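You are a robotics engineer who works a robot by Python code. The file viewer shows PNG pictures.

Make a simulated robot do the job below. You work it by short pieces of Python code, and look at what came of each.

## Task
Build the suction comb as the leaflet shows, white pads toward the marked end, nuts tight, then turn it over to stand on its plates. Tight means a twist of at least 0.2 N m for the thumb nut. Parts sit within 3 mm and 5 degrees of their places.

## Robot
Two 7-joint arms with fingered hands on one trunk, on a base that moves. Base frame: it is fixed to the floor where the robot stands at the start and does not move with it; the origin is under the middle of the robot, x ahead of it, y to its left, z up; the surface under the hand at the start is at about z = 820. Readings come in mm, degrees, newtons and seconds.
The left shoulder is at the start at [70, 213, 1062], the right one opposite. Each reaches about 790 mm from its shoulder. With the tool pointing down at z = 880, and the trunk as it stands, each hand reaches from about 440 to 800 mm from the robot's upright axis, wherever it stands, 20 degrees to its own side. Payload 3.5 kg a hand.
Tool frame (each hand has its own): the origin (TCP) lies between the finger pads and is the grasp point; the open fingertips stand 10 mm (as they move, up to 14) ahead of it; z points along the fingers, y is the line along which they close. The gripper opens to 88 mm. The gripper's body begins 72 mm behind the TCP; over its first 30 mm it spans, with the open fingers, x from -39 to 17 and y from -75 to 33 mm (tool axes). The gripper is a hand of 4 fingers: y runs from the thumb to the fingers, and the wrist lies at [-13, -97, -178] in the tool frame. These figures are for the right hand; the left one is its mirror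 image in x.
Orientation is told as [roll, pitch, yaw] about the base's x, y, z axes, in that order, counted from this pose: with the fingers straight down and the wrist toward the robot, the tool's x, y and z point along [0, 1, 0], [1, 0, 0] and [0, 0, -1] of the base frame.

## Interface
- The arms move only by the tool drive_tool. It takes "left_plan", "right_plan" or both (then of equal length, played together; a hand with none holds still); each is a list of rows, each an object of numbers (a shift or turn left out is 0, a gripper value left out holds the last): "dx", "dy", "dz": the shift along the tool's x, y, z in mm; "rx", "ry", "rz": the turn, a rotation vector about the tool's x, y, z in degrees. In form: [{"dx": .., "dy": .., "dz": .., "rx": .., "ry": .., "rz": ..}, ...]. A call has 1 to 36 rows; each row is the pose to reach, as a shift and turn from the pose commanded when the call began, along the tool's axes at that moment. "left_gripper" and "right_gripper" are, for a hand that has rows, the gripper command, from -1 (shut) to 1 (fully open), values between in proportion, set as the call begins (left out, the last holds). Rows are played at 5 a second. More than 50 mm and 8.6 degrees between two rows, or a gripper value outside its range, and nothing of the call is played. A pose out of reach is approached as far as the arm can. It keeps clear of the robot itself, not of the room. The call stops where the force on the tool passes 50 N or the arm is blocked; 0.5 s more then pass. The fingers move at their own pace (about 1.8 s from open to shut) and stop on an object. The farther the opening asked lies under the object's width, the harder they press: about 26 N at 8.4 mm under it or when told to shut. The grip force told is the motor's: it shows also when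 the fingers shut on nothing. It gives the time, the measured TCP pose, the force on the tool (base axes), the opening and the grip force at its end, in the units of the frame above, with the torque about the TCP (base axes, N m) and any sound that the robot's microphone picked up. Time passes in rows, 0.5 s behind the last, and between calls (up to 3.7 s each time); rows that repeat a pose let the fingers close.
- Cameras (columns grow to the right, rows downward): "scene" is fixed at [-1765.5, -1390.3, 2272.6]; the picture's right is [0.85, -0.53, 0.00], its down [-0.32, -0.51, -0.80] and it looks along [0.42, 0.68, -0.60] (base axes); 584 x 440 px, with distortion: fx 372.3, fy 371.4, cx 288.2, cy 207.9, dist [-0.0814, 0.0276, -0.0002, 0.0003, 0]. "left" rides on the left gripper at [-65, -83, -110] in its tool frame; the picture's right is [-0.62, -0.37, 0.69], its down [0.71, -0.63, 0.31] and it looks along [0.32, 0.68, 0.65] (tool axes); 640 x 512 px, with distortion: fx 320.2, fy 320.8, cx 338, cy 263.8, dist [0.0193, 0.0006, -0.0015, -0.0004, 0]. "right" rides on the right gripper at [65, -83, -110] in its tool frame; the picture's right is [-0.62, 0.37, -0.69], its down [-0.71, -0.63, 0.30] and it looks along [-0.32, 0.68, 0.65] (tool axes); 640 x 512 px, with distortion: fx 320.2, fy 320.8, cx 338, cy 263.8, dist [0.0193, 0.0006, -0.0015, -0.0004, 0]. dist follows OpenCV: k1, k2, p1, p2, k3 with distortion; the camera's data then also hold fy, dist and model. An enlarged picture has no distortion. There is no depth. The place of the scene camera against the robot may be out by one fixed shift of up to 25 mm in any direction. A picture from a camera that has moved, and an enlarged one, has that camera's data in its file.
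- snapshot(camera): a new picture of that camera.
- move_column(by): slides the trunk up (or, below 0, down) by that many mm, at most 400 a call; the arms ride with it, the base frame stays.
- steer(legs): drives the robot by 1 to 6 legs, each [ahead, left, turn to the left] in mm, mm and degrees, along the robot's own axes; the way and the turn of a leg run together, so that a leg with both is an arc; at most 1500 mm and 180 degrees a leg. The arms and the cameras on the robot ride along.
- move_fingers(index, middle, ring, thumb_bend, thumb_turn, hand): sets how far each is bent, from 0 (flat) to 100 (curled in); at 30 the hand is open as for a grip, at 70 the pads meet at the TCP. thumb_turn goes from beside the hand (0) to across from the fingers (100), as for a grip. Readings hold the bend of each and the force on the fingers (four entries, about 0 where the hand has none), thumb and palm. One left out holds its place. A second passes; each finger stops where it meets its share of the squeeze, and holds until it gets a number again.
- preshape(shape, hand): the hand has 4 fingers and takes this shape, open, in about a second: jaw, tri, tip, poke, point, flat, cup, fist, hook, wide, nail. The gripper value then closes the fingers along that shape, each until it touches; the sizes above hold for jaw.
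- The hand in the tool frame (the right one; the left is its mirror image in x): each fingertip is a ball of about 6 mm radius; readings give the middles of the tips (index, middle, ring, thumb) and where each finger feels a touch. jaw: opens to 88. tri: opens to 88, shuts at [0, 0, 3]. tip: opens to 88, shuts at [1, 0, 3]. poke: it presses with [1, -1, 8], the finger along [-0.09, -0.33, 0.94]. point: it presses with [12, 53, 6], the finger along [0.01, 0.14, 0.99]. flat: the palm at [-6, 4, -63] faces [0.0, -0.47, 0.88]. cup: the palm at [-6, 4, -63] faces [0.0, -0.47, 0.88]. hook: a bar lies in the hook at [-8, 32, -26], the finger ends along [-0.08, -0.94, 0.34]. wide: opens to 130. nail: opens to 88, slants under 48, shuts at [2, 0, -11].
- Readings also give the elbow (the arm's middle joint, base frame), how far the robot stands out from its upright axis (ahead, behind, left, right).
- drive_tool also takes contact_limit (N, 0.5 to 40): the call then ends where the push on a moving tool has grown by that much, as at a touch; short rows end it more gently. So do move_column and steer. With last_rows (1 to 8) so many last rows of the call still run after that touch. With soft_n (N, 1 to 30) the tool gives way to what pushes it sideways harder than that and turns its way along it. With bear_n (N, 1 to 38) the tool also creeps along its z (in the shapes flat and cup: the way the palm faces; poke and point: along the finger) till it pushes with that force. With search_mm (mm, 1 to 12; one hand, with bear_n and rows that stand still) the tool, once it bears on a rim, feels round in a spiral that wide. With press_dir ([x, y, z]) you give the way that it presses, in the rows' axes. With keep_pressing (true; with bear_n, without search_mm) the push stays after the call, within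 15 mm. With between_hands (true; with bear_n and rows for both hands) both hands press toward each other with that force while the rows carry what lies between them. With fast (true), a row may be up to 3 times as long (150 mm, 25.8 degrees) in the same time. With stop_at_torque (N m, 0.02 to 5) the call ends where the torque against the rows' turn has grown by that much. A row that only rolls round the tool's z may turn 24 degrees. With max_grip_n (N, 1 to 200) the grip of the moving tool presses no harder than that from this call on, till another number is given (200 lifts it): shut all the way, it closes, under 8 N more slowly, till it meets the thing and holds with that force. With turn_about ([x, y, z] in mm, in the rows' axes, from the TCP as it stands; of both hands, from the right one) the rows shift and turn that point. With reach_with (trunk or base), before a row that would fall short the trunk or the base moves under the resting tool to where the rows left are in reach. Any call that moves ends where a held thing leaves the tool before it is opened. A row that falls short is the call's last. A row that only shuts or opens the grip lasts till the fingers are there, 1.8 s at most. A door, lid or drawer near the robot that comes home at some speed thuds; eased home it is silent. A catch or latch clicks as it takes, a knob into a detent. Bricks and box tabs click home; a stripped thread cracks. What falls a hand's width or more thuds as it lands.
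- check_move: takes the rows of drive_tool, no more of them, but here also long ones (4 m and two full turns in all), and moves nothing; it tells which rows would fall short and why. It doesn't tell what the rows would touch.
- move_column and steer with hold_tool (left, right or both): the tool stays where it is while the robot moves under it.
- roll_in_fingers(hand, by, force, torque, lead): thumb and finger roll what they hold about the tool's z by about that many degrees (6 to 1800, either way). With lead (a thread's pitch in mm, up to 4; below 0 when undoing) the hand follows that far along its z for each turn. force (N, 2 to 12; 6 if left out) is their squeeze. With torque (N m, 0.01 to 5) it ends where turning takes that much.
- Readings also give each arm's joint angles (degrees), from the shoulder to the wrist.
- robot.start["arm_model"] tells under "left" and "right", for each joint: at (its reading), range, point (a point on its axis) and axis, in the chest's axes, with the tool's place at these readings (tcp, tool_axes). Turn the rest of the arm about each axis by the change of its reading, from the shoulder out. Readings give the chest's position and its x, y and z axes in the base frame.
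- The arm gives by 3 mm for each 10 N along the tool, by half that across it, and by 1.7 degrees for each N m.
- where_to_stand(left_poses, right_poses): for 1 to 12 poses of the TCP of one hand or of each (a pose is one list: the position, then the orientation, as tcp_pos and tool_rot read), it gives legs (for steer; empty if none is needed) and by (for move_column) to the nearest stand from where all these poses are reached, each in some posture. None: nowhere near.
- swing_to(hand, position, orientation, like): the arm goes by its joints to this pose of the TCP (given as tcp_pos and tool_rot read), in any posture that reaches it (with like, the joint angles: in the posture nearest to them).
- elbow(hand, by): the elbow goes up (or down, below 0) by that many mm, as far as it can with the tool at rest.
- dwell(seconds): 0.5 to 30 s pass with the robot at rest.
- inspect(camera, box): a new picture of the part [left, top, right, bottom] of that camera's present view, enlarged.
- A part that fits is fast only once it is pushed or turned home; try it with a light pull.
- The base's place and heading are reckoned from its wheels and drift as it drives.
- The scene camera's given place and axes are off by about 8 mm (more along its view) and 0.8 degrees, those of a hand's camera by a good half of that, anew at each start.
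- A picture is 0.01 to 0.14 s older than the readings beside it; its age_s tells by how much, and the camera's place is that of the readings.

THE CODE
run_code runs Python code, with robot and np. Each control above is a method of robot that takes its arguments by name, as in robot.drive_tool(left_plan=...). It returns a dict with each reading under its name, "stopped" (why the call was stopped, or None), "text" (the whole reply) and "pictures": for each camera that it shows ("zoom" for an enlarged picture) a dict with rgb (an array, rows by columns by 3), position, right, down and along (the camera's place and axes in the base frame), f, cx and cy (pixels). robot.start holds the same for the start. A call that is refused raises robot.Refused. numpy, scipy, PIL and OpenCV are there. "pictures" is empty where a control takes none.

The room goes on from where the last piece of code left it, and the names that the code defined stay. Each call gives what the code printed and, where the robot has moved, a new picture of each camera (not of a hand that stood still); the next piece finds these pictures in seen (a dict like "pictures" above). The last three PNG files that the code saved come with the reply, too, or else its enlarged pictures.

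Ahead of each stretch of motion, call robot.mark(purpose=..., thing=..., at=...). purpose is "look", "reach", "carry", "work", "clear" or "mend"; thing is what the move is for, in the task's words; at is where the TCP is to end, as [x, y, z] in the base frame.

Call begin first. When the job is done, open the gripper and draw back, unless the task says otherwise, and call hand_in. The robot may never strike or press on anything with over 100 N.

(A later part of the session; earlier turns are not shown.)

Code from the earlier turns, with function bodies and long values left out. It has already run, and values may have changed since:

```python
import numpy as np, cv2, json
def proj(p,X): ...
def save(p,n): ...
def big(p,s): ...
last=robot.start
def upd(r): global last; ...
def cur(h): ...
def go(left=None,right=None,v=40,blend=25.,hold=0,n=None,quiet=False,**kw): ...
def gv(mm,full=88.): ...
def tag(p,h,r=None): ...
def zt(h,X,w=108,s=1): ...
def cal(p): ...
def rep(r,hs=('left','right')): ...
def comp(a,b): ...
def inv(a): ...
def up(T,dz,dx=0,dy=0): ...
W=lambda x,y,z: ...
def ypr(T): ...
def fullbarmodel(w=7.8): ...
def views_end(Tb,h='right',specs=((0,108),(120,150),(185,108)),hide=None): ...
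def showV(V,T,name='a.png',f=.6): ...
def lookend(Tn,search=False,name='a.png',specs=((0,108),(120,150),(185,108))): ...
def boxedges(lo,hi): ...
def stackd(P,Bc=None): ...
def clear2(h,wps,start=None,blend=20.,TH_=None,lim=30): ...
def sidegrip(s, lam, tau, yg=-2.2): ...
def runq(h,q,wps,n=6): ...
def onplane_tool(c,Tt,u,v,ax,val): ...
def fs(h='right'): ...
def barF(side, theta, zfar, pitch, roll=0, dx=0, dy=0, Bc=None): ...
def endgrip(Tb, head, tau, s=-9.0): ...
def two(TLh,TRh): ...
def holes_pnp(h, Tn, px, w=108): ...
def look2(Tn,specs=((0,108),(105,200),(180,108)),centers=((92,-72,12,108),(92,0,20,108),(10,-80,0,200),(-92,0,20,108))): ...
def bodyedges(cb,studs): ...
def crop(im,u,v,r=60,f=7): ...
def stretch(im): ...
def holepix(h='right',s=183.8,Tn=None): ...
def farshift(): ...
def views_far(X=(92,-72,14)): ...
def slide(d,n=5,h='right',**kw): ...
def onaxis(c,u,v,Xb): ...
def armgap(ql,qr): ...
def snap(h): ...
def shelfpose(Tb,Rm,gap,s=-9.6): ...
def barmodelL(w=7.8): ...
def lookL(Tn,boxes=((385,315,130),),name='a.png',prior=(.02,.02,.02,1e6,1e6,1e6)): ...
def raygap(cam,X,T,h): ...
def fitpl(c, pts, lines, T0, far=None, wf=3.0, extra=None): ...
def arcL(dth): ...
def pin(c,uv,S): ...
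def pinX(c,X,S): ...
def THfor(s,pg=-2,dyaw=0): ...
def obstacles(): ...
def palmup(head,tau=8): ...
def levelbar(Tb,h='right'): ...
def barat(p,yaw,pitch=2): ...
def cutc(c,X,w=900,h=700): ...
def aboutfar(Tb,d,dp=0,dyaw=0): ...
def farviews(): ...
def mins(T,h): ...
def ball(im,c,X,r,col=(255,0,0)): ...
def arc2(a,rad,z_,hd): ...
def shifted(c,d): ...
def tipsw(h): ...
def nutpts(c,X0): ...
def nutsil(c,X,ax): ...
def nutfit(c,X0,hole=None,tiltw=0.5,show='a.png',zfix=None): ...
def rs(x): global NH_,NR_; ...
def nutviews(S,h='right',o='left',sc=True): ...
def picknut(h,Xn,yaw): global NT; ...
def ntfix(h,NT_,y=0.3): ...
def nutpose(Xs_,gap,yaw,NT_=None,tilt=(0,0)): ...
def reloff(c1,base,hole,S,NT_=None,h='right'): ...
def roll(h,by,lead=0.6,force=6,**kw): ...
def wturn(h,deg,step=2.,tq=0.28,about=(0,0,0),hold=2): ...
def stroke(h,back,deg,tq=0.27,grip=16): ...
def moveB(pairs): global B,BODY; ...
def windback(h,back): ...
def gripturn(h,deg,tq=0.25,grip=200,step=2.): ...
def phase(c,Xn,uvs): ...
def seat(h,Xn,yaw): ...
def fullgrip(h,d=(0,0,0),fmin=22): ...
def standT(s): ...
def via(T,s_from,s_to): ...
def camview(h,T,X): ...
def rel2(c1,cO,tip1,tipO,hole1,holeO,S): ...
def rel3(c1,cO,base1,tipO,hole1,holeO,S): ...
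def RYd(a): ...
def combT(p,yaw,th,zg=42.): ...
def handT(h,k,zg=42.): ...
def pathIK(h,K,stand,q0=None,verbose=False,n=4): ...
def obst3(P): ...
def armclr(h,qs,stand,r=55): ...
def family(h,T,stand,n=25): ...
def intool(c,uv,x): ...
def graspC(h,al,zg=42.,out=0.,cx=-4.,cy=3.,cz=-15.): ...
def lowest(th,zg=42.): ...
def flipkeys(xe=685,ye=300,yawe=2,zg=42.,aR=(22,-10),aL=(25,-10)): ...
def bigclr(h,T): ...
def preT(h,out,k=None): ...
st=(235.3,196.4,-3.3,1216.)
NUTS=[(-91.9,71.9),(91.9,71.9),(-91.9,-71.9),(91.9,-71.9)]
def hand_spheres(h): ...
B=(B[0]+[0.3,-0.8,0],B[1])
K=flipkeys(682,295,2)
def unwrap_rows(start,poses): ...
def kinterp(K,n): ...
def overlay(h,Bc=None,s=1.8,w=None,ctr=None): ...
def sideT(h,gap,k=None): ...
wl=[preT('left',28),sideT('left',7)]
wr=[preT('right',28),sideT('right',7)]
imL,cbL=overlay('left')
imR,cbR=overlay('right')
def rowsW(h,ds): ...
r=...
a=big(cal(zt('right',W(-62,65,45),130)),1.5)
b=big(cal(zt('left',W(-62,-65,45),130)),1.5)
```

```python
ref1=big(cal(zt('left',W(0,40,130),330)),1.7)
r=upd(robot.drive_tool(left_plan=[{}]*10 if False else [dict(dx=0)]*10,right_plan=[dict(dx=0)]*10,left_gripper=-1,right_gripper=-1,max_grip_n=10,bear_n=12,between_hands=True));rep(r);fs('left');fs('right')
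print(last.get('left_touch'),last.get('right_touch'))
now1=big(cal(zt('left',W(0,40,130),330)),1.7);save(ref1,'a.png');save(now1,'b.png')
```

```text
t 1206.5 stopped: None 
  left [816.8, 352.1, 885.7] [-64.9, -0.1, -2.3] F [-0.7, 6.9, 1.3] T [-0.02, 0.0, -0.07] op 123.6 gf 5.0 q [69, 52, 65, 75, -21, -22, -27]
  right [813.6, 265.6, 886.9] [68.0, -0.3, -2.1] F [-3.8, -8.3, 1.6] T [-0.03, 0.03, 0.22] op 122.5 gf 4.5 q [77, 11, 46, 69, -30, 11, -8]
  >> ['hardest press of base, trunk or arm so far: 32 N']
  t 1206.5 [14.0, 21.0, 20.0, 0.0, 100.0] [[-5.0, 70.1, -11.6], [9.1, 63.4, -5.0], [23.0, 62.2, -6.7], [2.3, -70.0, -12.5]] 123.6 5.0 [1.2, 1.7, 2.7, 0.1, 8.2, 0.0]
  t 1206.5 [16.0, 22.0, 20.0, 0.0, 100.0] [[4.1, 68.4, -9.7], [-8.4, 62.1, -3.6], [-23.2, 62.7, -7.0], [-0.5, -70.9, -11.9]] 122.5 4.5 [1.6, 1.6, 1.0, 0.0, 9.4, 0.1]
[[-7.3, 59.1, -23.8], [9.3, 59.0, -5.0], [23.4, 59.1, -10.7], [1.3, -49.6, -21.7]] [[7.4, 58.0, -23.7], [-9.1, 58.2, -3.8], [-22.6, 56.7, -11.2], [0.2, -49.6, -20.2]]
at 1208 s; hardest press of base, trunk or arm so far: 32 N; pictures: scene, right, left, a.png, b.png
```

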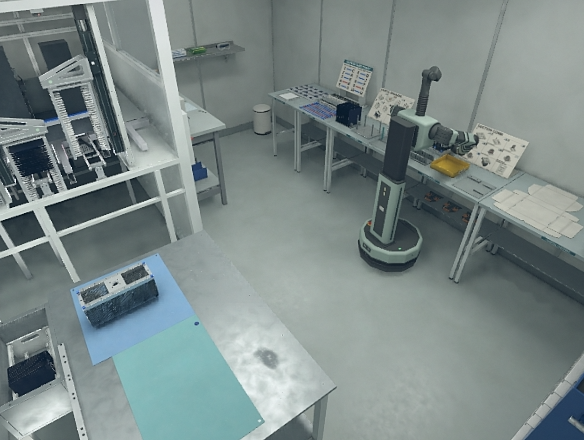

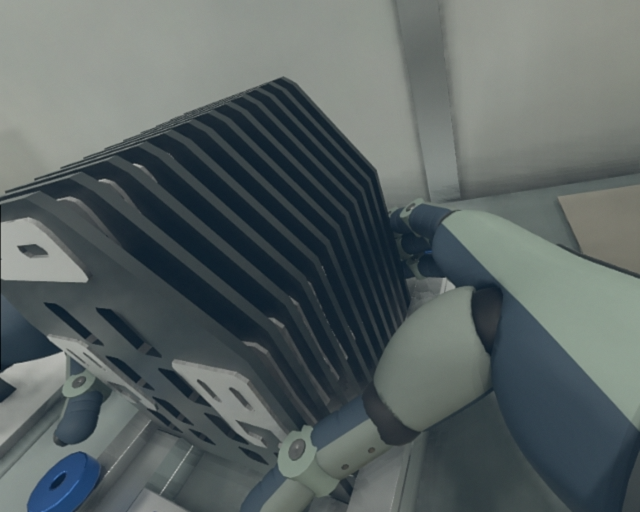

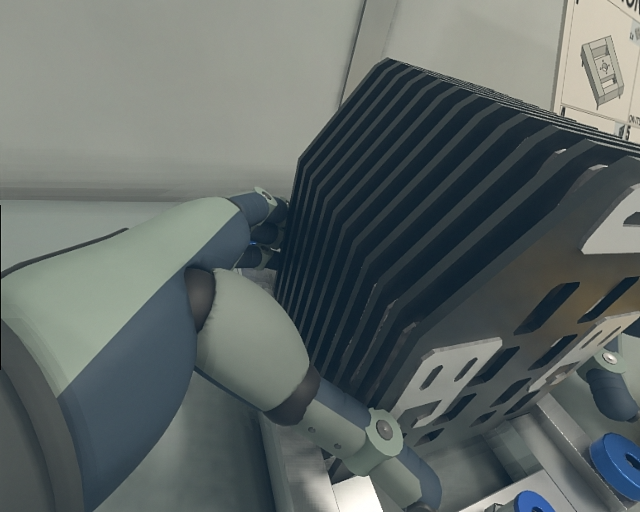

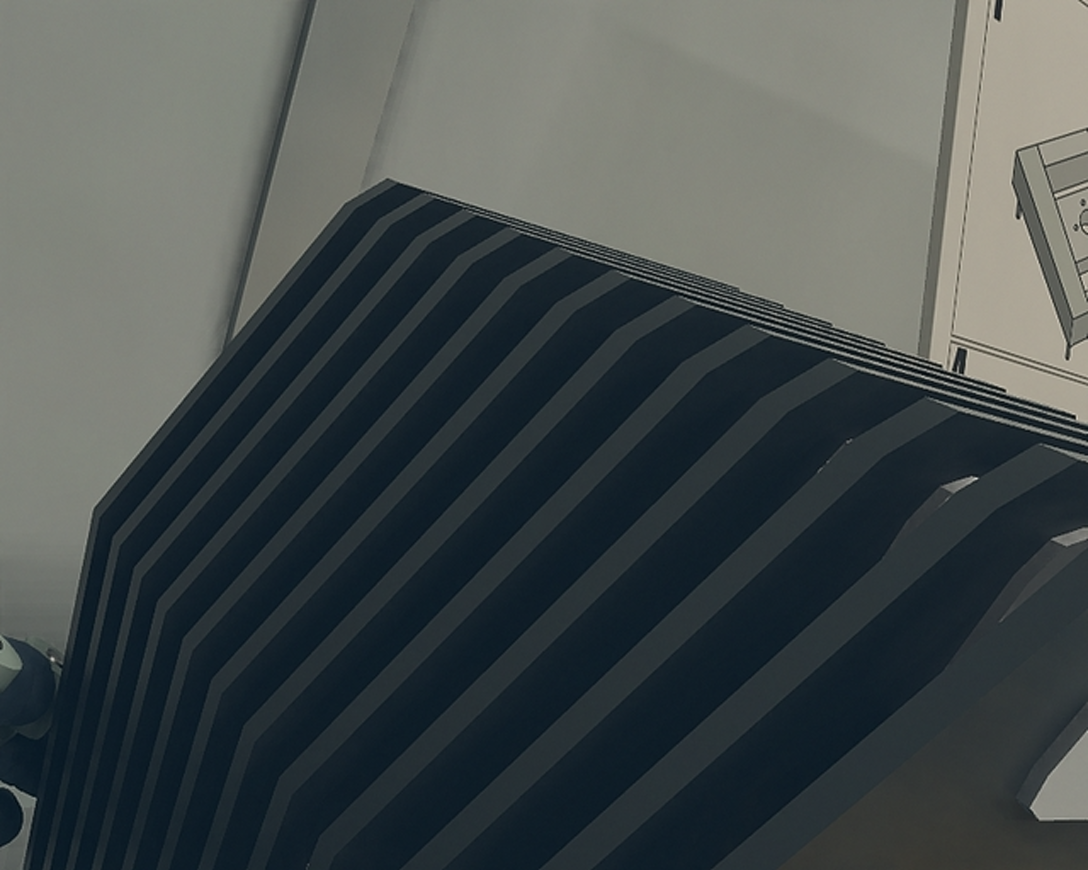

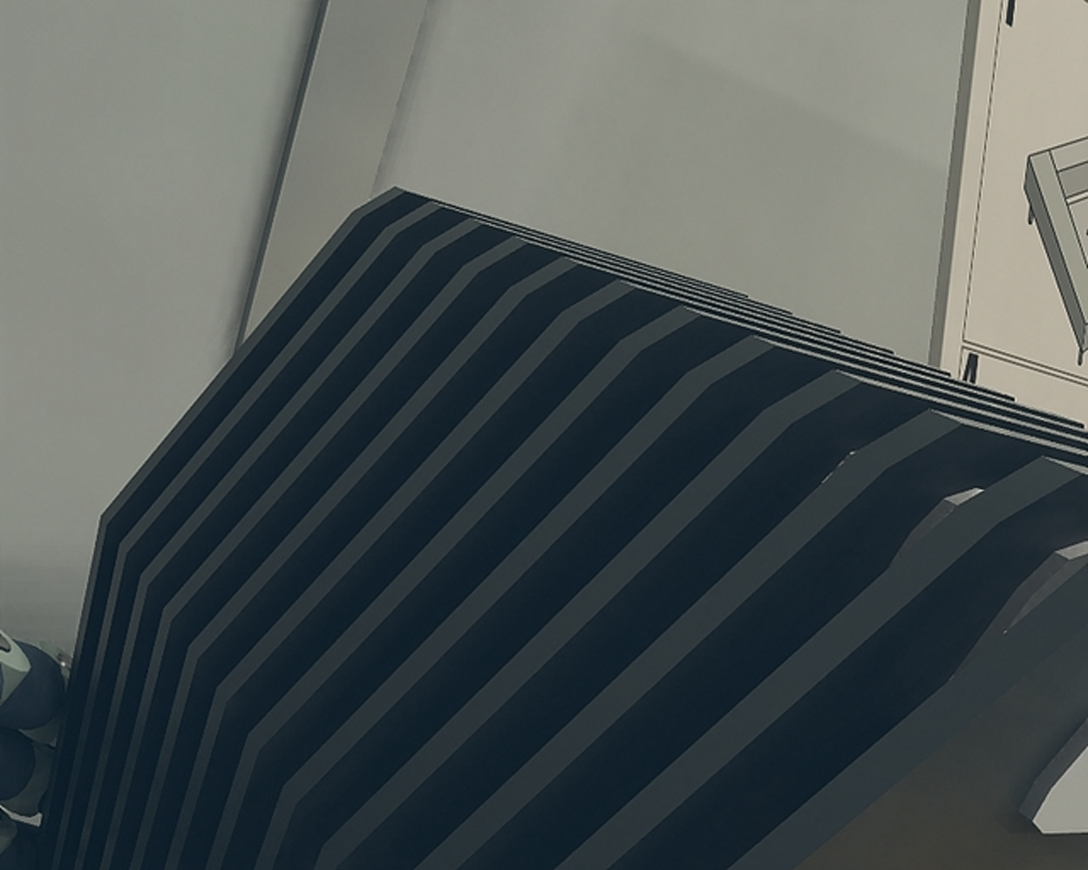

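```python
r=upd(robot.drive_tool(left_plan=[dict(dx=0)]*6,right_plan=[dict(dx=0)]*6,left_gripper=-1,right_gripper=-1,max_grip_n=200));rep(r);fs('left');fs('right')
print(last.get('left_touch'),last.get('right_touch'))
now1=big(cal(zt('left',W(0,40,130),330)),1.7);save(now1,'b.png')
```

```text
t 1211.8 stopped: None 
  left [819.1, 353.7, 885.9] [-65.0, -0.4, -1.8] F [3.2, 8.5, 0.1] T [-0.06, -0.06, 0.07] op 112.7 gf 25.5 q [69, 52, 65, 75, -21, -22, -27]
  right [813.9, 267.1, 886.1] [68.0, -0.3, -2.1] F [-3.5, -6.9, 1.8] T [0.0, 0.05, 0.16] op 123.0 gf 5.0 q [77, 11, 46, 69, -30, 11, -8]
  >> ['hardest press of base, trunk or arm so far: 32 N']
  t 1211.8 [22.0, 24.0, 23.0, 0.0, 100.0] [[-3.8, 62.0, -8.1], [8.8, 59.7, -1.5], [23.0, 59.6, -5.6], [1.1, -59.8, -4.6]] 112.7 25.5 [11.3, 9.3, 8.0, 0.0, 22.7, 0.1]
  t 1211.8 [17.0, 22.0, 20.0, 0.0, 100.0] [[5.4, 66.7, -9.7], [-8.4, 62.1, -3.6], [-23.2, 62.7, -7.0], [-0.5, -70.9, -11.9]] 123.0 5.0 [1.8, 1.6, 1.2, 0.0, 10.3, 0.0]
[[-6.1, 57.0, -22.7], [8.6, 55.9, -2.2], [23.0, 55.8, -6.2], [1.7, -51.1, -19.8]] [[7.1, 56.6, -24.2], [-8.4, 56.7, -4.0], [-23.1, 56.9, -11.6], [0.3, -50.1, -20.2]]
at 1213 s; hardest press of base, trunk or arm so far: 32 N; pictures: scene, left, b.png
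```

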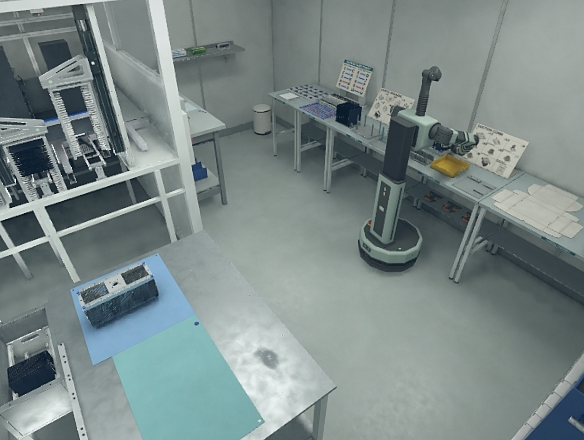

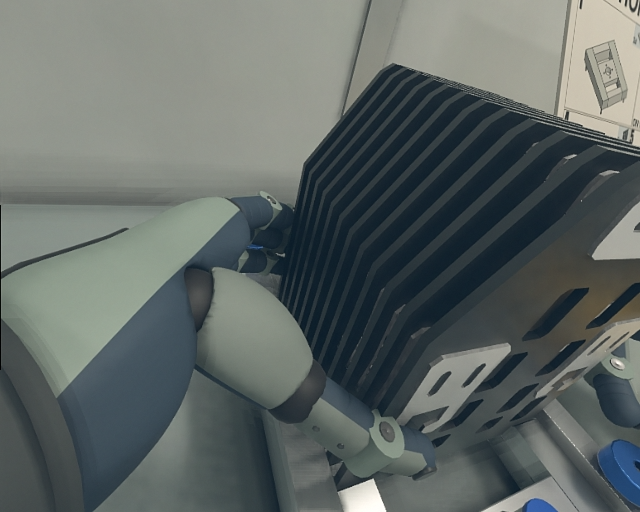

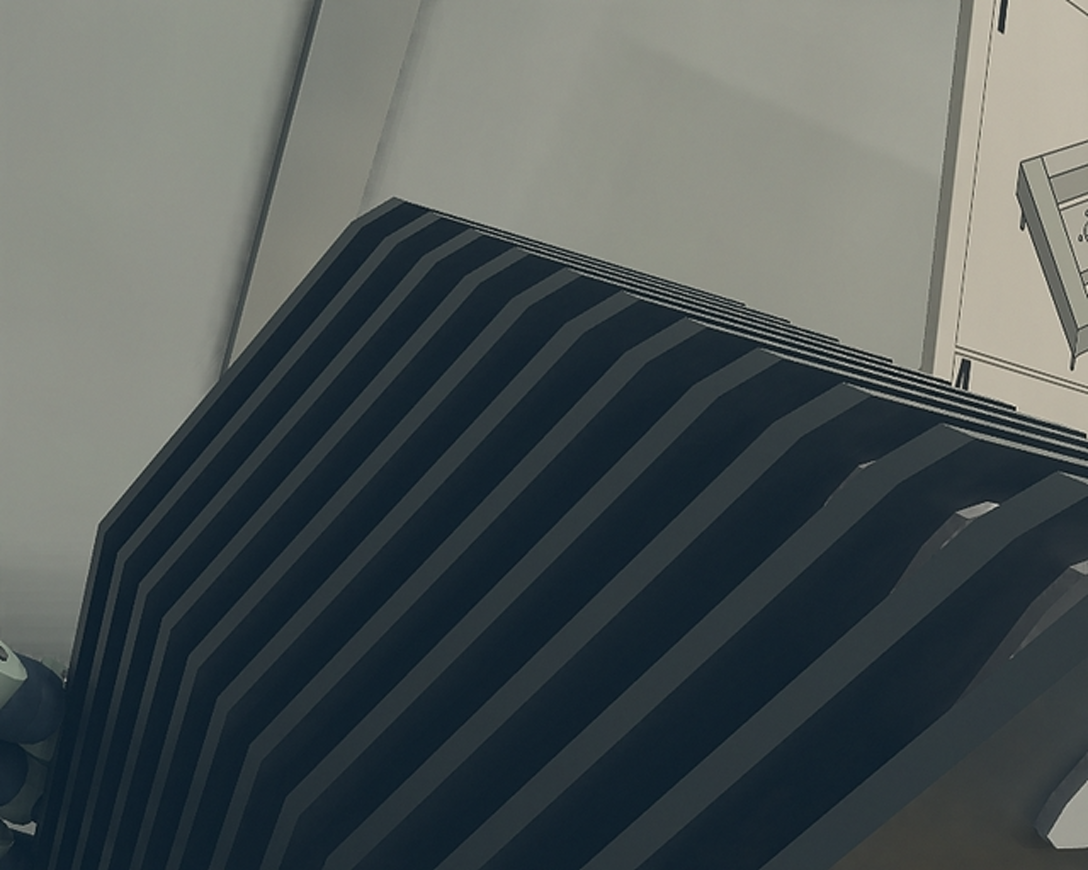

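```python
r=upd(robot.drive_tool(right_plan=[dict(dx=0)]*4,right_gripper=gv(90,130),max_grip_n=200));rep(r);fs('left');fs('right')
print(last.get('left_touch'),last.get('right_touch'))
```

```text
t 1221.2 stopped: None 
  left [819.7, 354.6, 886.3] [-65.0, -0.6, -1.9] F [3.9, 9.1, -0.2] T [-0.11, -0.25, -0.1] op 110.5 gf 26.3 q [69, 52, 65, 74, -22, -22, -27]
  right [814.0, 267.0, 886.0] [68.0, -0.3, -2.1] F [-4.1, -8.6, 1.3] T [0.0, 0.01, 0.17] op 122.4 gf 5.1 q [77, 11, 46, 69, -30, 11, -8]
  >> ['hardest press of base, trunk or arm so far: 32 N']
  t 1221.2 [23.0, 24.0, 23.0, 0.0, 100.0] [[-4.6, 60.8, -6.7], [8.2, 58.4, -0.8], [23.0, 59.1, -3.8], [2.1, -61.2, -3.7]] 110.5 26.3 [11.3, 10.7, 9.1, 0.0, 24.3, 0.0]
  t 1221.2 [17.0, 22.0, 21.0, 0.0, 100.0] [[5.4, 66.7, -9.7], [-8.4, 62.1, -3.6], [-23.2, 62.7, -7.0], [-0.5, -70.9, -11.9]] 122.4 5.1 [2.1, 1.8, 1.8, 0.1, 11.1, 0.0]
[[-6.3, 56.0, -20.7], [9.2, 56.3, -1.2], [23.1, 55.2, -6.6], [2.1, -52.1, -19.2]] [[7.3, 56.9, -23.1], [-9.0, 57.2, -3.7], [-23.2, 56.9, -9.3], [0.0, -50.8, -20.6]]
at 1222 s; hardest press of base, trunk or arm so far: 32 N; pictures: scene
```

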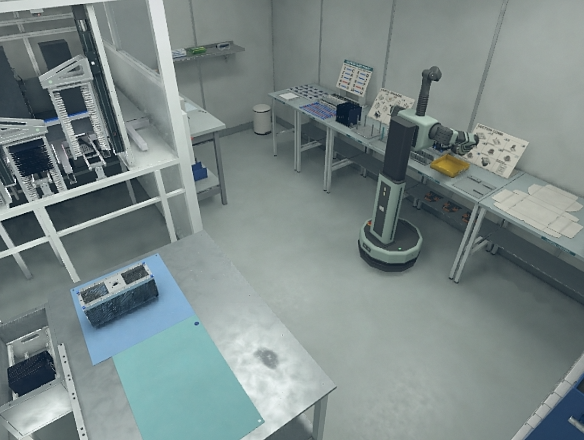

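```python
r=upd(robot.drive_tool(right_plan=rowsW('right',[(-1.5,0,0),(-3,0,0),(-3,0,0)]),right_gripper=-1));rep(r);fs('left');fs('right')
print(last.get('left_touch'),last.get('right_touch'))
```

```text
t 1224.3 stopped: None 
  left [819.8, 354.6, 886.2] [-65.0, -0.6, -1.9] F [3.7, 9.1, 1.7] T [-0.11, -0.26, -0.07] op 110.5 gf 26.0 q [69, 52, 65, 75, -22, -22, -27]
  right [813.6, 267.0, 886.0] [68.1, -0.4, -2.1] F [1.7, -6.5, 2.4] T [0.01, 0.04, 0.26] op 123.3 gf 5.0 q [77, 11, 46, 69, -31, 12, -8]
  >> ['hardest press of base, trunk or arm so far: 32 N']
  t 1224.3 [23.0, 24.0, 23.0, 0.0, 100.0] [[-4.9, 61.0, -6.8], [8.2, 58.4, -0.8], [23.0, 59.1, -3.8], [2.1, -61.2, -3.7]] 110.5 26.0 [11.0, 10.5, 8.5, 0.1, 24.3, 0.0]
  t 1224.3 [17.0, 22.0, 21.0, 0.0, 100.0] [[5.4, 66.7, -9.7], [-8.4, 62.1, -3.6], [-23.2, 62.7, -7.0], [-0.5, -70.9, -11.9]] 123.3 5.0 [2.2, 2.5, 2.4, 0.1, 7.6, 0.0]
[[-6.6, 56.5, -20.2], [8.1, 54.7, -1.0], [22.6, 55.5, -6.1], [0.1, -52.1, -19.6]] [[6.4, 58.2, -23.5], [-9.0, 57.6, -4.7], [-22.5, 58.5, -10.0], [-0.6, -49.8, -20.7]]
at 1225 s; hardest press of base, trunk or arm so far: 32 N; pictures: scene
```

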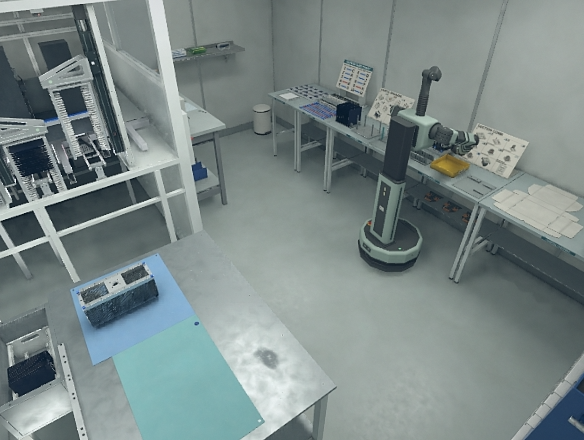

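```python
r=upd(robot.move_fingers(hand='right',index=36,middle=38,ring=38,thumb_bend=30));rep(r);fs('left');fs('right')
print(last.get('left_touch'),last.get('right_touch'))
a=big(cal(zt('right',W(-62,65,45),130)),1.5);b=big(cal(zt('left',W(-62,-65,45),130)),1.5);save(a,'a.png');save(b,'b.png')
```

```text
t 1228.0 stopped: None 
  left [821.1, 355.2, 886.0] [-65.0, -0.8, -2.1] F [3.8, 10.4, 2.0] T [-0.11, -0.18, -0.27] op 109.8 gf 26.4 q [69, 52, 65, 74, -21, -22, -27]
  right [816.7, 263.7, 887.0] [68.0, -1.1, -2.2] F [6.4, -10.0, 0.9] T [0.12, -0.32, 0.42] op 116.9 gf 11.0 q [77, 11, 45, 69, -31, 11, -9]
  >> ['hardest press of base, trunk or arm so far: 32 N']
  t 1228.0 [24.0, 25.0, 24.0, 0.0, 100.0] [[-4.8, 59.9, -5.9], [9.3, 57.9, -1.4], [23.2, 58.3, -3.8], [3.5, -60.8, -3.4]] 109.8 26.4 [9.9, 9.8, 6.8, 0.0, 24.3, 0.0]
  t 1228.0 [17.0, 24.0, 24.0, 0.0, 100.0] [[5.1, 66.0, -7.9], [-9.6, 58.7, -0.1], [-22.6, 57.7, -4.2], [-4.1, -66.0, -7.4]] 116.9 11.0 [4.1, 3.5, 4.5, 0.0, 9.8, 0.0]
[[-6.0, 55.5, -19.8], [9.2, 54.4, -0.8], [22.6, 54.6, -6.0], [1.5, -53.7, -18.5]] [[7.2, 55.2, -20.2], [-10.3, 55.4, -1.6], [-23.4, 53.7, -7.0], [-0.3, -53.2, -16.4]]
at 1231 s; hardest press of base, trunk or arm so far: 32 N; pictures: scene, right, a.png, b.png
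```

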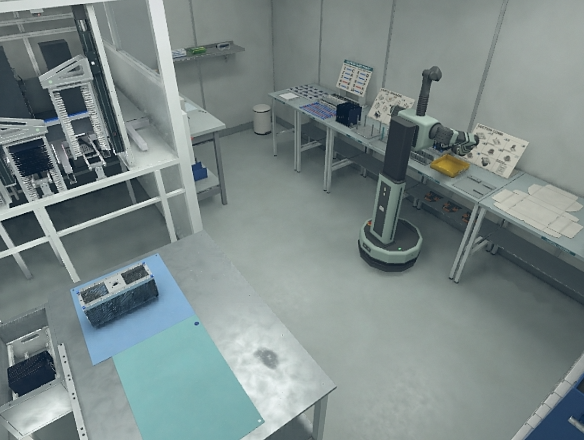

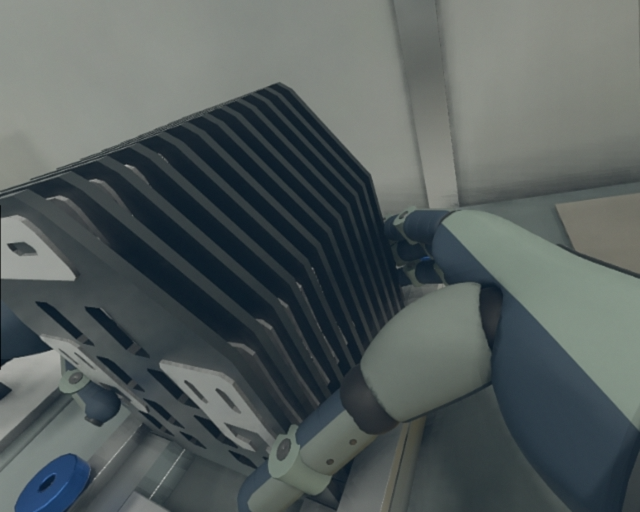

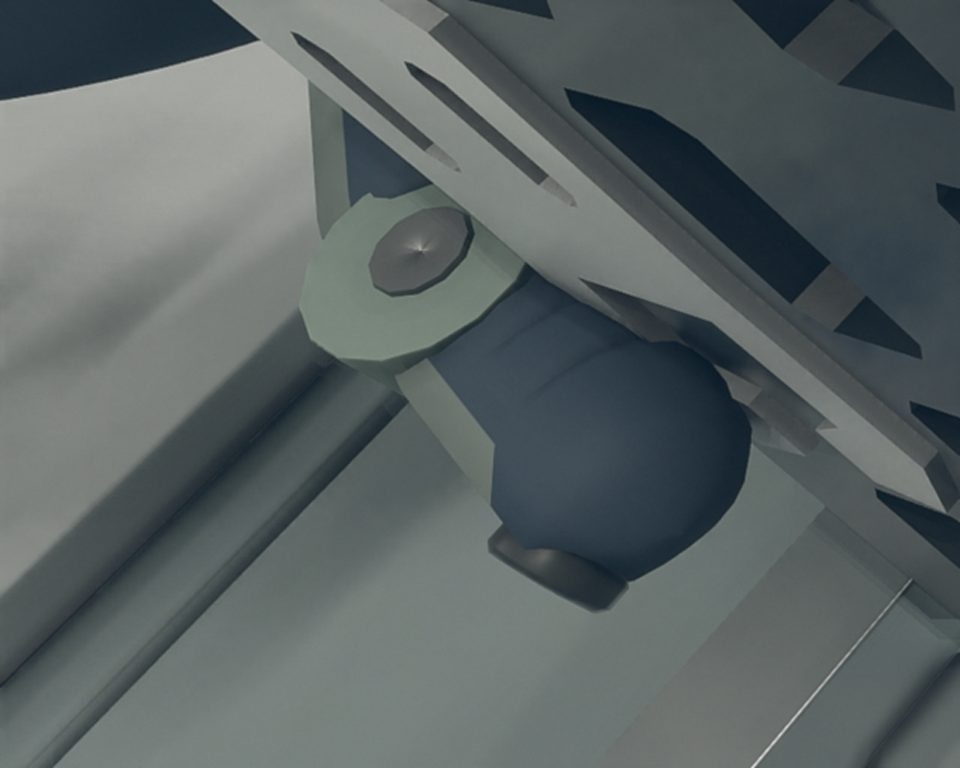

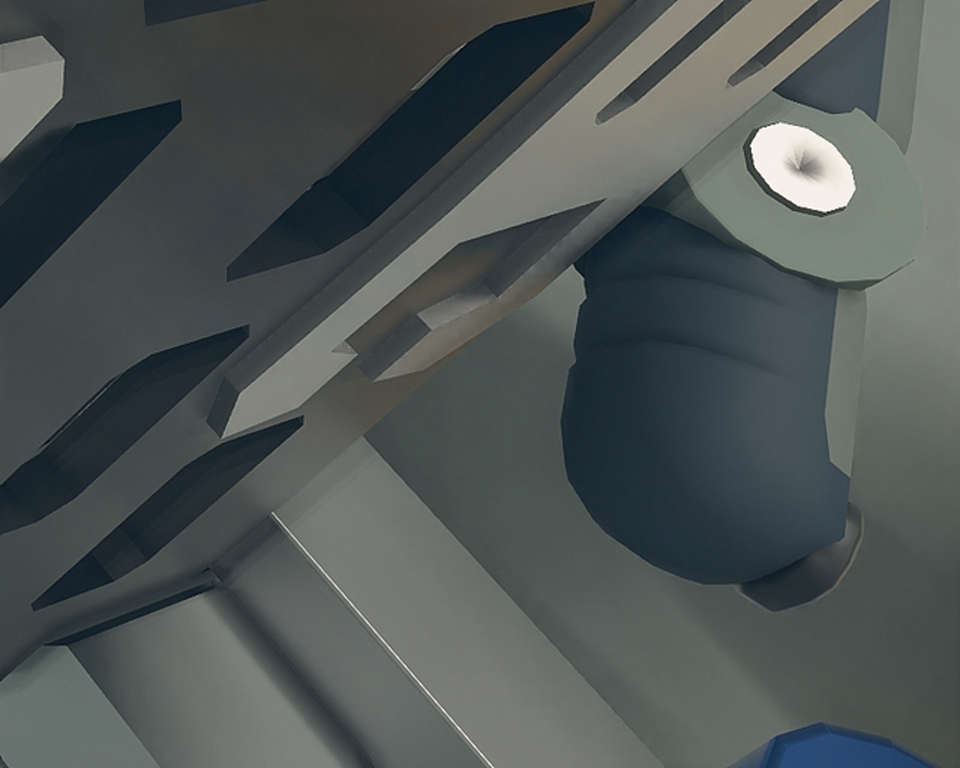

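```python
r=upd(robot.drive_tool(left_plan=rowsW('left',[(0.8,0,0),(1.5,0,0)]+[(1.5,0,0)]*4),right_plan=rowsW('right',[(1.5,0,0),(3,0,0)]+[(3,0,0)]*4),bear_n=18,between_hands=True));rep(r);fs('left');fs('right')
print(last.get('left_touch'),last.get('right_touch'))
r=upd(robot.drive_tool(right_plan=[dict(dx=0)]*2,right_gripper=-1));rep(r);fs('left');fs('right')
print(last.get('left_touch'),last.get('right_touch'))
```

```text
t 1234.4 stopped: None 
  left [820.4, 355.0, 885.6] [-64.8, -0.3, -2.1] F [1.9, 17.7, 2.9] T [-0.14, -0.04, -0.37] op 110.7 gf 26.0 q [69, 52, 65, 74, -21, -22, -27]
  right [816.4, 264.5, 887.9] [67.8, -0.5, -2.6] F [-1.4, -17.5, 5.2] T [-0.02, 0.17, 0.18] op 115.5 gf 14.0 q [77, 11, 46, 69, -30, 11, -8]
  >> ['hardest press of base, trunk or arm so far: 32 N']
  t 1234.4 [23.0, 24.0, 23.0, 0.0, 100.0] [[-3.2, 61.2, -6.9], [9.7, 57.9, -1.8], [22.1, 59.2, -5.3], [4.3, -59.6, -3.7]] 110.7 26.0 [12.8, 7.2, 4.5, 0.0, 27.2, 0.0]
  t 1234.4 [17.0, 24.0, 24.0, 0.0, 100.0] [[5.1, 66.0, -7.9], [-9.8, 57.5, -1.5], [-23.8, 57.8, -4.1], [-7.8, -63.3, -5.9]] 115.5 14.0 [3.8, 3.5, 4.8, 0.0, 16.7, 0.0]
[[-5.9, 55.7, -21.0], [8.2, 55.0, -2.3], [22.7, 55.8, -6.2], [2.3, -51.0, -19.9]] [[6.9, 53.8, -21.5], [-10.0, 53.6, -1.3], [-24.0, 53.7, -6.4], [-3.4, -53.0, -18.0]]
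t 1235.6 stopped: None 
  left [820.3, 355.0, 885.7] [-64.8, -0.3, -2.1] F [2.2, 17.9, 3.4] T [-0.12, -0.05, -0.34] op 110.7 gf 26.5 q [69, 52, 65, 74, -21, -22, -27]
  right [815.3, 264.2, 885.8] [67.8, -0.4, -2.7] F [-5.1, -18.9, 5.1] T [0.05, 0.1, -0.07] op 110.1 gf 26.3 q [77, 11, 46, 69, -30, 12, -8]
  >> ['hardest press of base, trunk or arm so far: 32 N']
  t 1235.6 [23.0, 24.0, 23.0, 0.0, 100.0] [[-3.2, 61.2, -6.9], [9.7, 57.9, -1.8], [22.1, 59.2, -5.3], [4.3, -59.6, -3.7]] 110.7 26.5 [13.2, 7.5, 4.1, 0.0, 27.2, 0.0]
  t 1235.6 [22.0, 24.0, 23.0, 0.0, 100.0] [[5.3, 61.9, -5.7], [-10.1, 58.5, -0.4], [-22.8, 58.6, -4.0], [-3.8, -58.8, -4.0]] 110.1 26.3 [21.2, 10.0, 6.1, 0.0, 42.2, 0.0]
[[-5.8, 56.2, -20.8], [8.7, 55.7, -1.6], [23.4, 56.3, -5.7], [2.1, -52.0, -19.0]] [[5.5, 54.7, -21.2], [-9.9, 55.3, -1.0], [-23.0, 55.0, -7.4], [-4.4, -51.9, -17.3]]
at 1236 s; hardest press of base, trunk or arm so far: 32 N; pictures: scene, right
```

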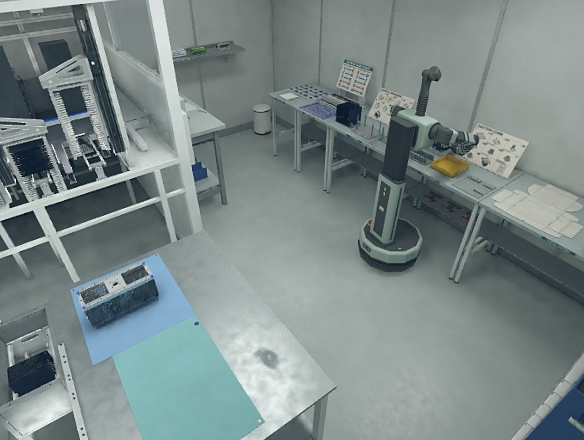

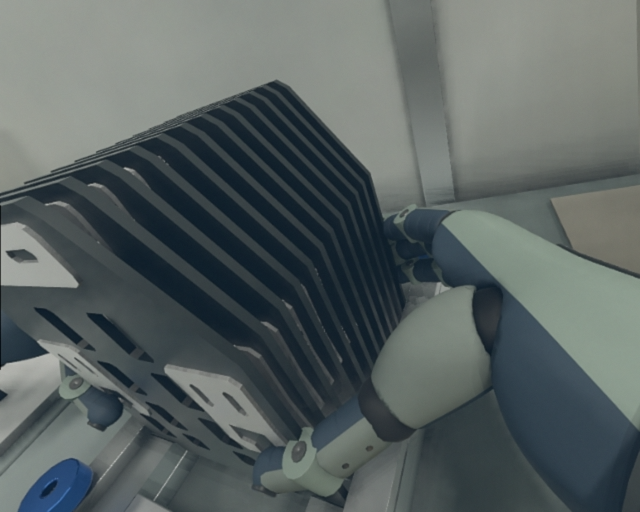

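```python
for h in('left','right'):
    T=cur(h);print(h,[(B[1].T@(T[0]+T[1]@np.array(p)-B[0])).round(1).tolist() for p in last[h+'_touch'] if p is not None])
imL,cbL=overlay('left');imR,cbR=overlay('right');save(imL,'a.png');save(imR,'b.png')
```

```text
left [[55.2, 61.6, 55.7], [54.8, 50.4, 34.4], [55.4, 60.4, 22.8], [-53.0, 62.9, 47.2]]
right [[52.2, -63.8, 54.9], [53.1, -50.9, 33.0], [52.8, -61.8, 23.3], [-54.3, -63.2, 43.5]]
at 1239 s; hardest press of base, trunk or arm so far: 32 N; pictures: a.png, b.png
```

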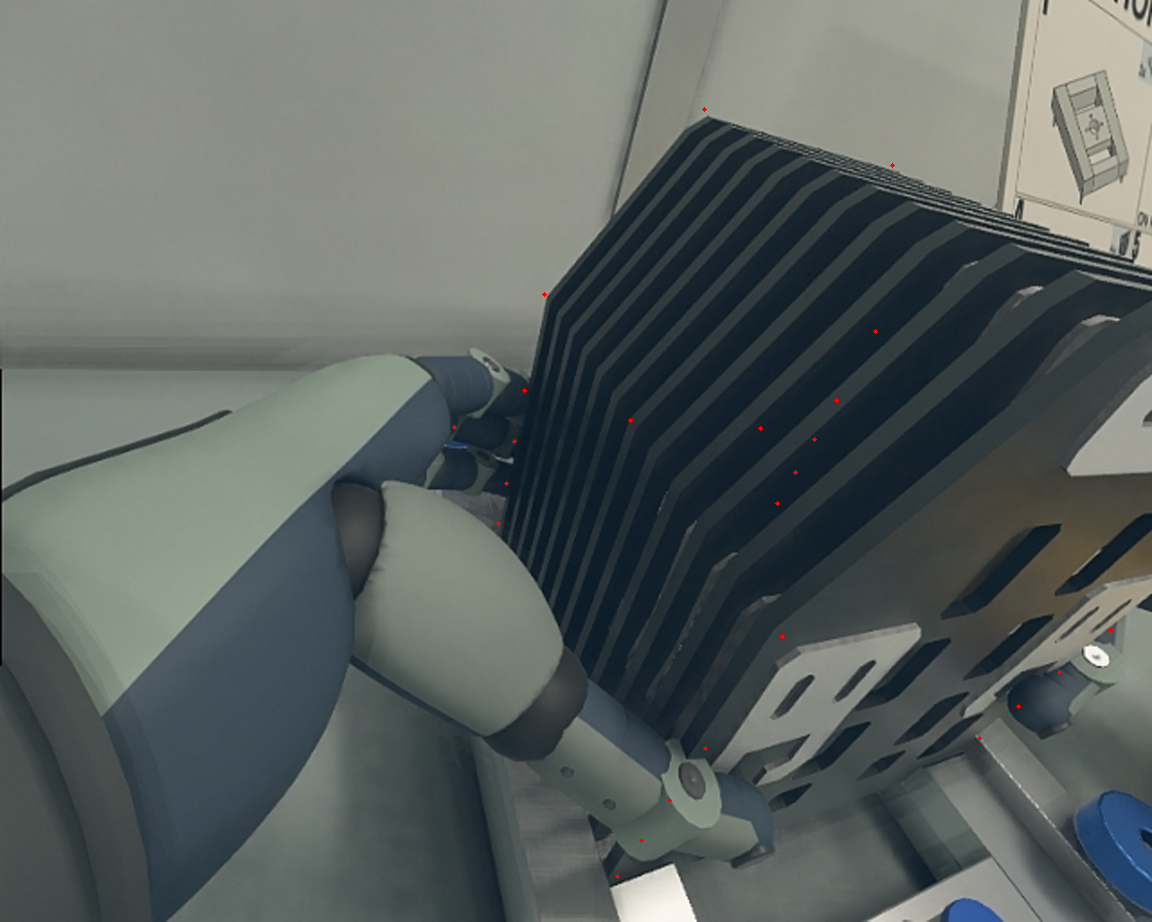

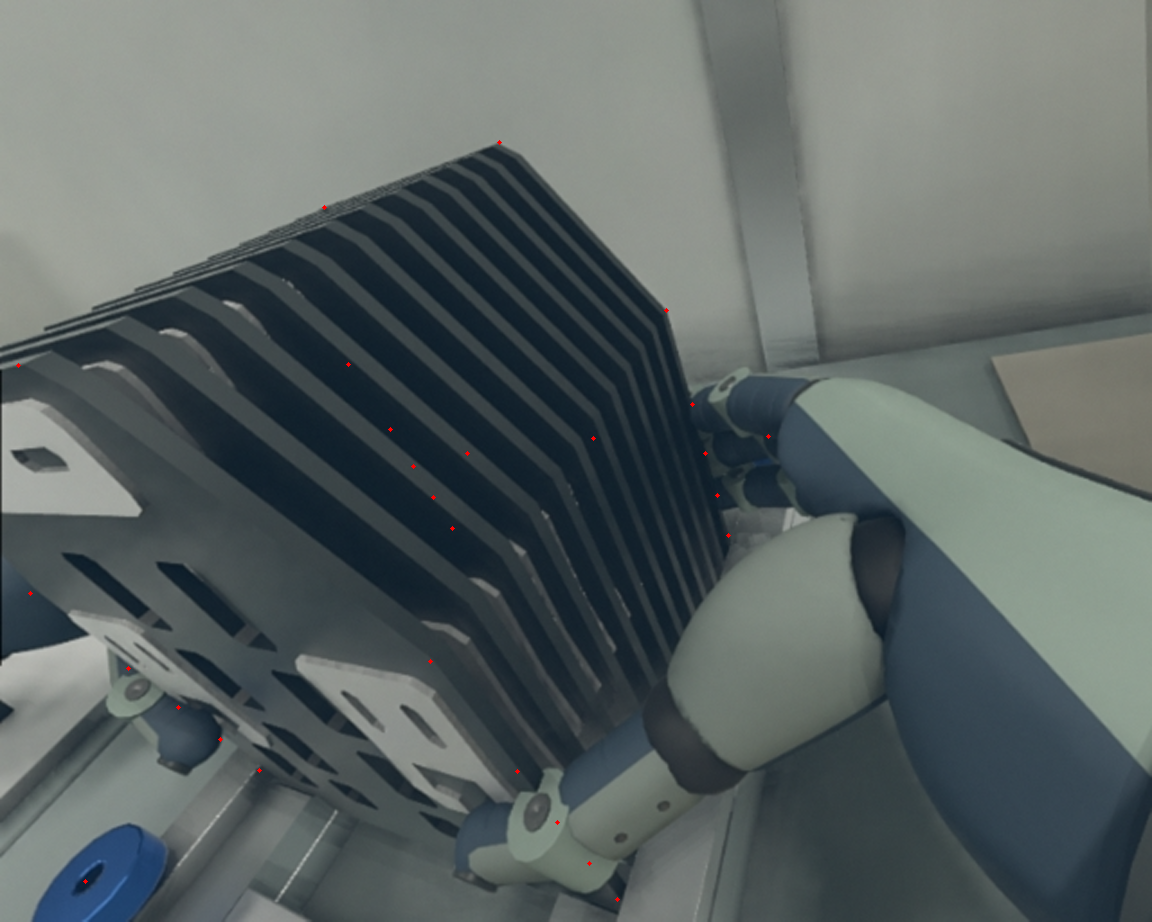

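```python
G0={h:comp(inv(B),cur(h)) for h in('left','right')}
ds=[(0,0,z) for z in(2,5,9,14,19,22,22,22)]
r=upd(robot.drive_tool(left_plan=rowsW('left',ds),right_plan=rowsW('right',ds),bear_n=14,between_hands=True));rep(r);fs('left');fs('right')
print(last.get('left_touch'),last.get('right_touch'),last['left_elbow'])
def combfrom(h,G): return comp(cur(h),inv(G[h]))
imL,cbL=overlay('left',combfrom('left',G0));imR,cbR=overlay('right',combfrom('right',G0));save(imL,'a.png');save(imR,'b.png')
```

```text
t 1242.6 stopped: None 
  left [820.2, 354.7, 898.7] [-64.9, 0.5, -1.6] F [2.2, 13.3, -11.9] T [-0.3, -0.05, 0.04] op 106.0 gf 26.3 q [72, 54, 64, 79, -19, -20, -27]
  right [814.7, 265.8, 897.9] [67.6, 0.4, -2.4] F [-2.7, -13.2, -10.9] T [0.3, 0.13, 0.05] op 105.8 gf 25.7 q [80, 13, 46, 74, -29, 13, -8]
  >> ['hardest press of base, trunk or arm so far: 32 N']
  t 1242.6 [25.0, 25.0, 23.0, 0.0, 100.0] [[-2.0, 59.2, -5.7], [9.9, 56.8, 0.2], [23.9, 58.5, -4.5], [7.7, -53.3, -3.3]] 106.0 26.3 [16.6, 8.5, 3.8, 0.0, 30.2, 0.0]
  t 1242.6 [23.0, 24.0, 23.0, 0.0, 100.0] [[2.2, 60.1, -5.9], [-10.1, 58.5, -0.4], [-24.0, 59.7, -4.1], [-8.6, -51.3, -2.1]] 105.8 25.7 [21.5, 9.5, 7.4, 0.0, 44.7, 0.0]
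[[-4.4, 53.2, -21.1], [11.0, 53.5, -0.1], [23.9, 55.3, -5.9], [7.0, -49.7, -16.2]] [[3.7, 53.9, -20.4], [-11.2, 54.6, -1.5], [-23.9, 55.9, -6.8], [-6.4, -47.9, -15.9]] [506.8, 620.2, 1144.3]
at 1244 s; hardest press of base, trunk or arm so far: 32 N; pictures: scene, right, left, a.png, b.png
```

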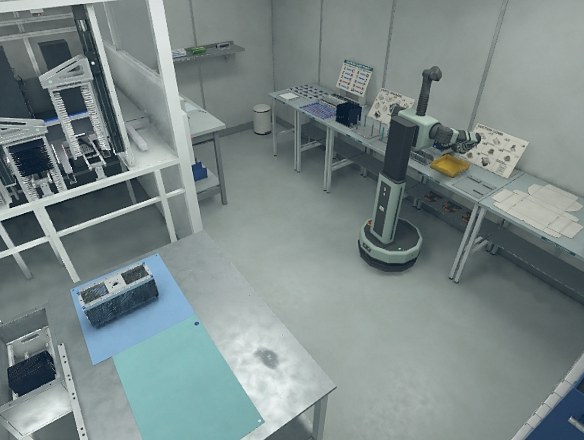

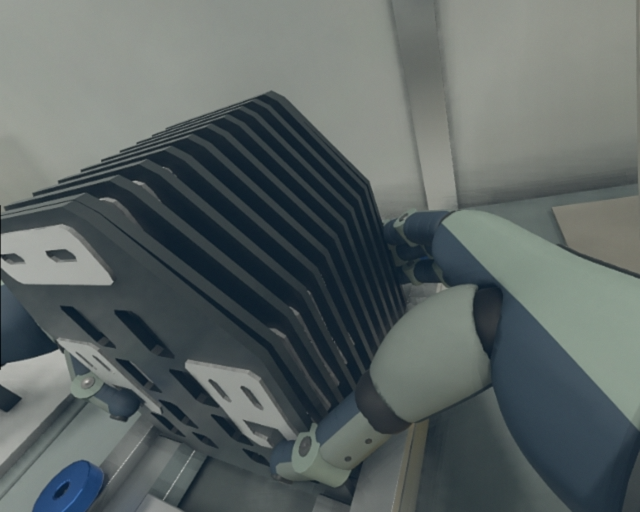

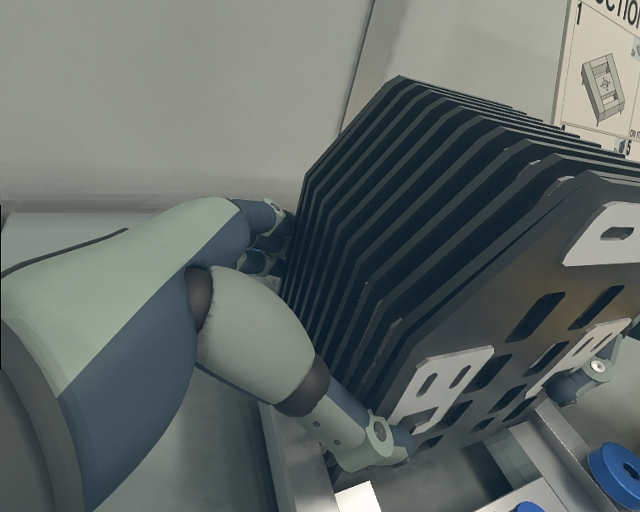

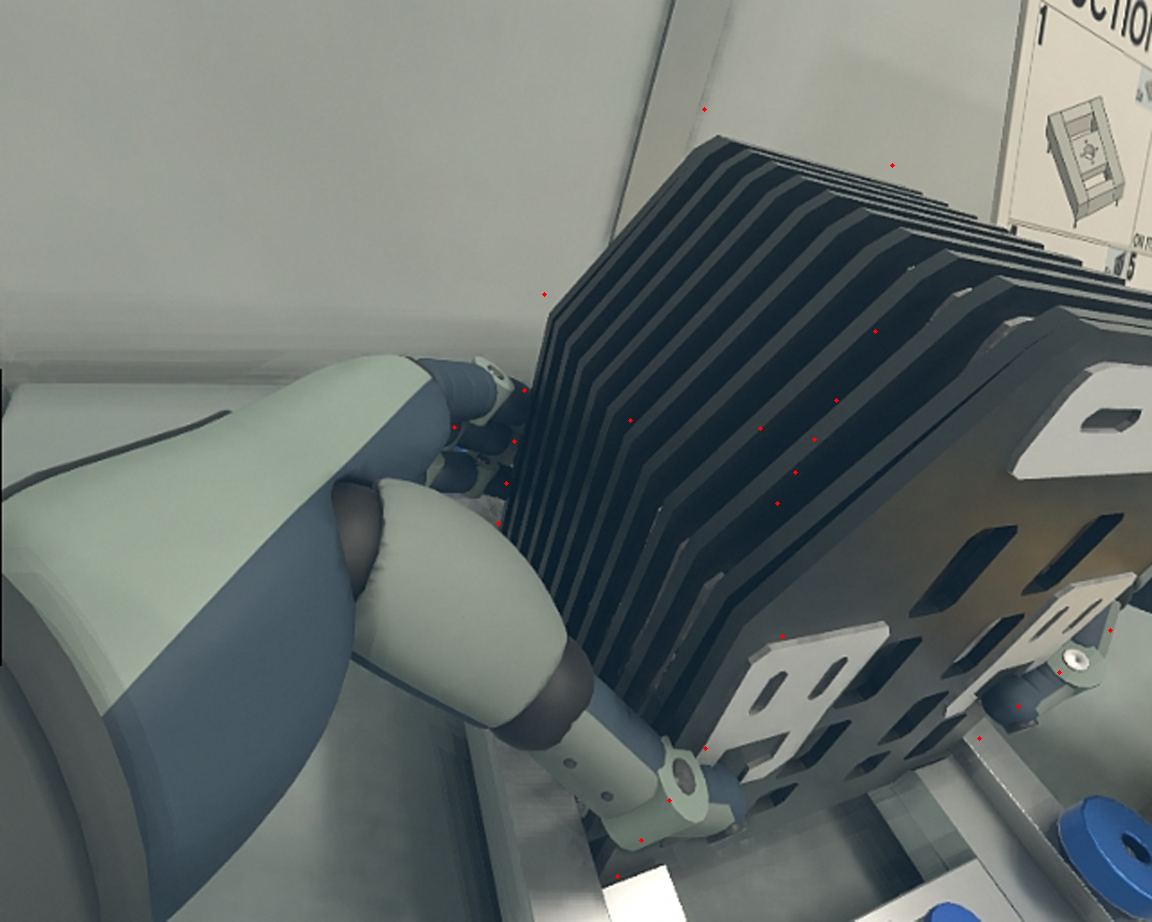

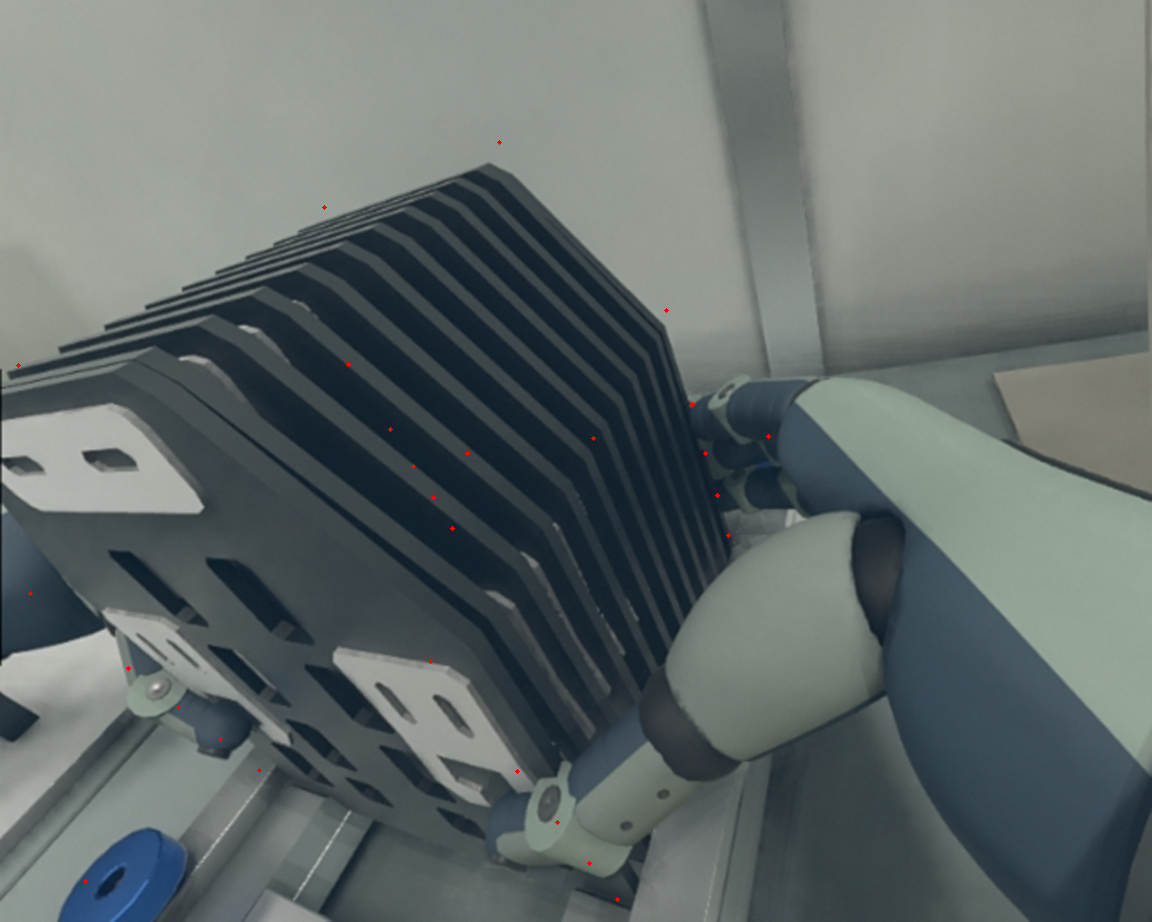

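```python
Cn=up(B,8)
Wn=lambda *p:Cn[0]+Cn[1]@np.array(p,float)
a=big(cal(zt('left',Wn(20,35,130),240)),1.7);b=big(cal(zt('left',Wn(-52,-50,8),140)),1.7);c=big(cal(zt('right',Wn(-52,50,8),160)),1.7)
save(a,'a.png');save(stretch(b['rgb']),'b.png');save(stretch(c['rgb']),'c.png')
```

```text
at 1249 s; hardest press of base, trunk or arm so far: 32 N; pictures: a.png, b.png, c.png
```

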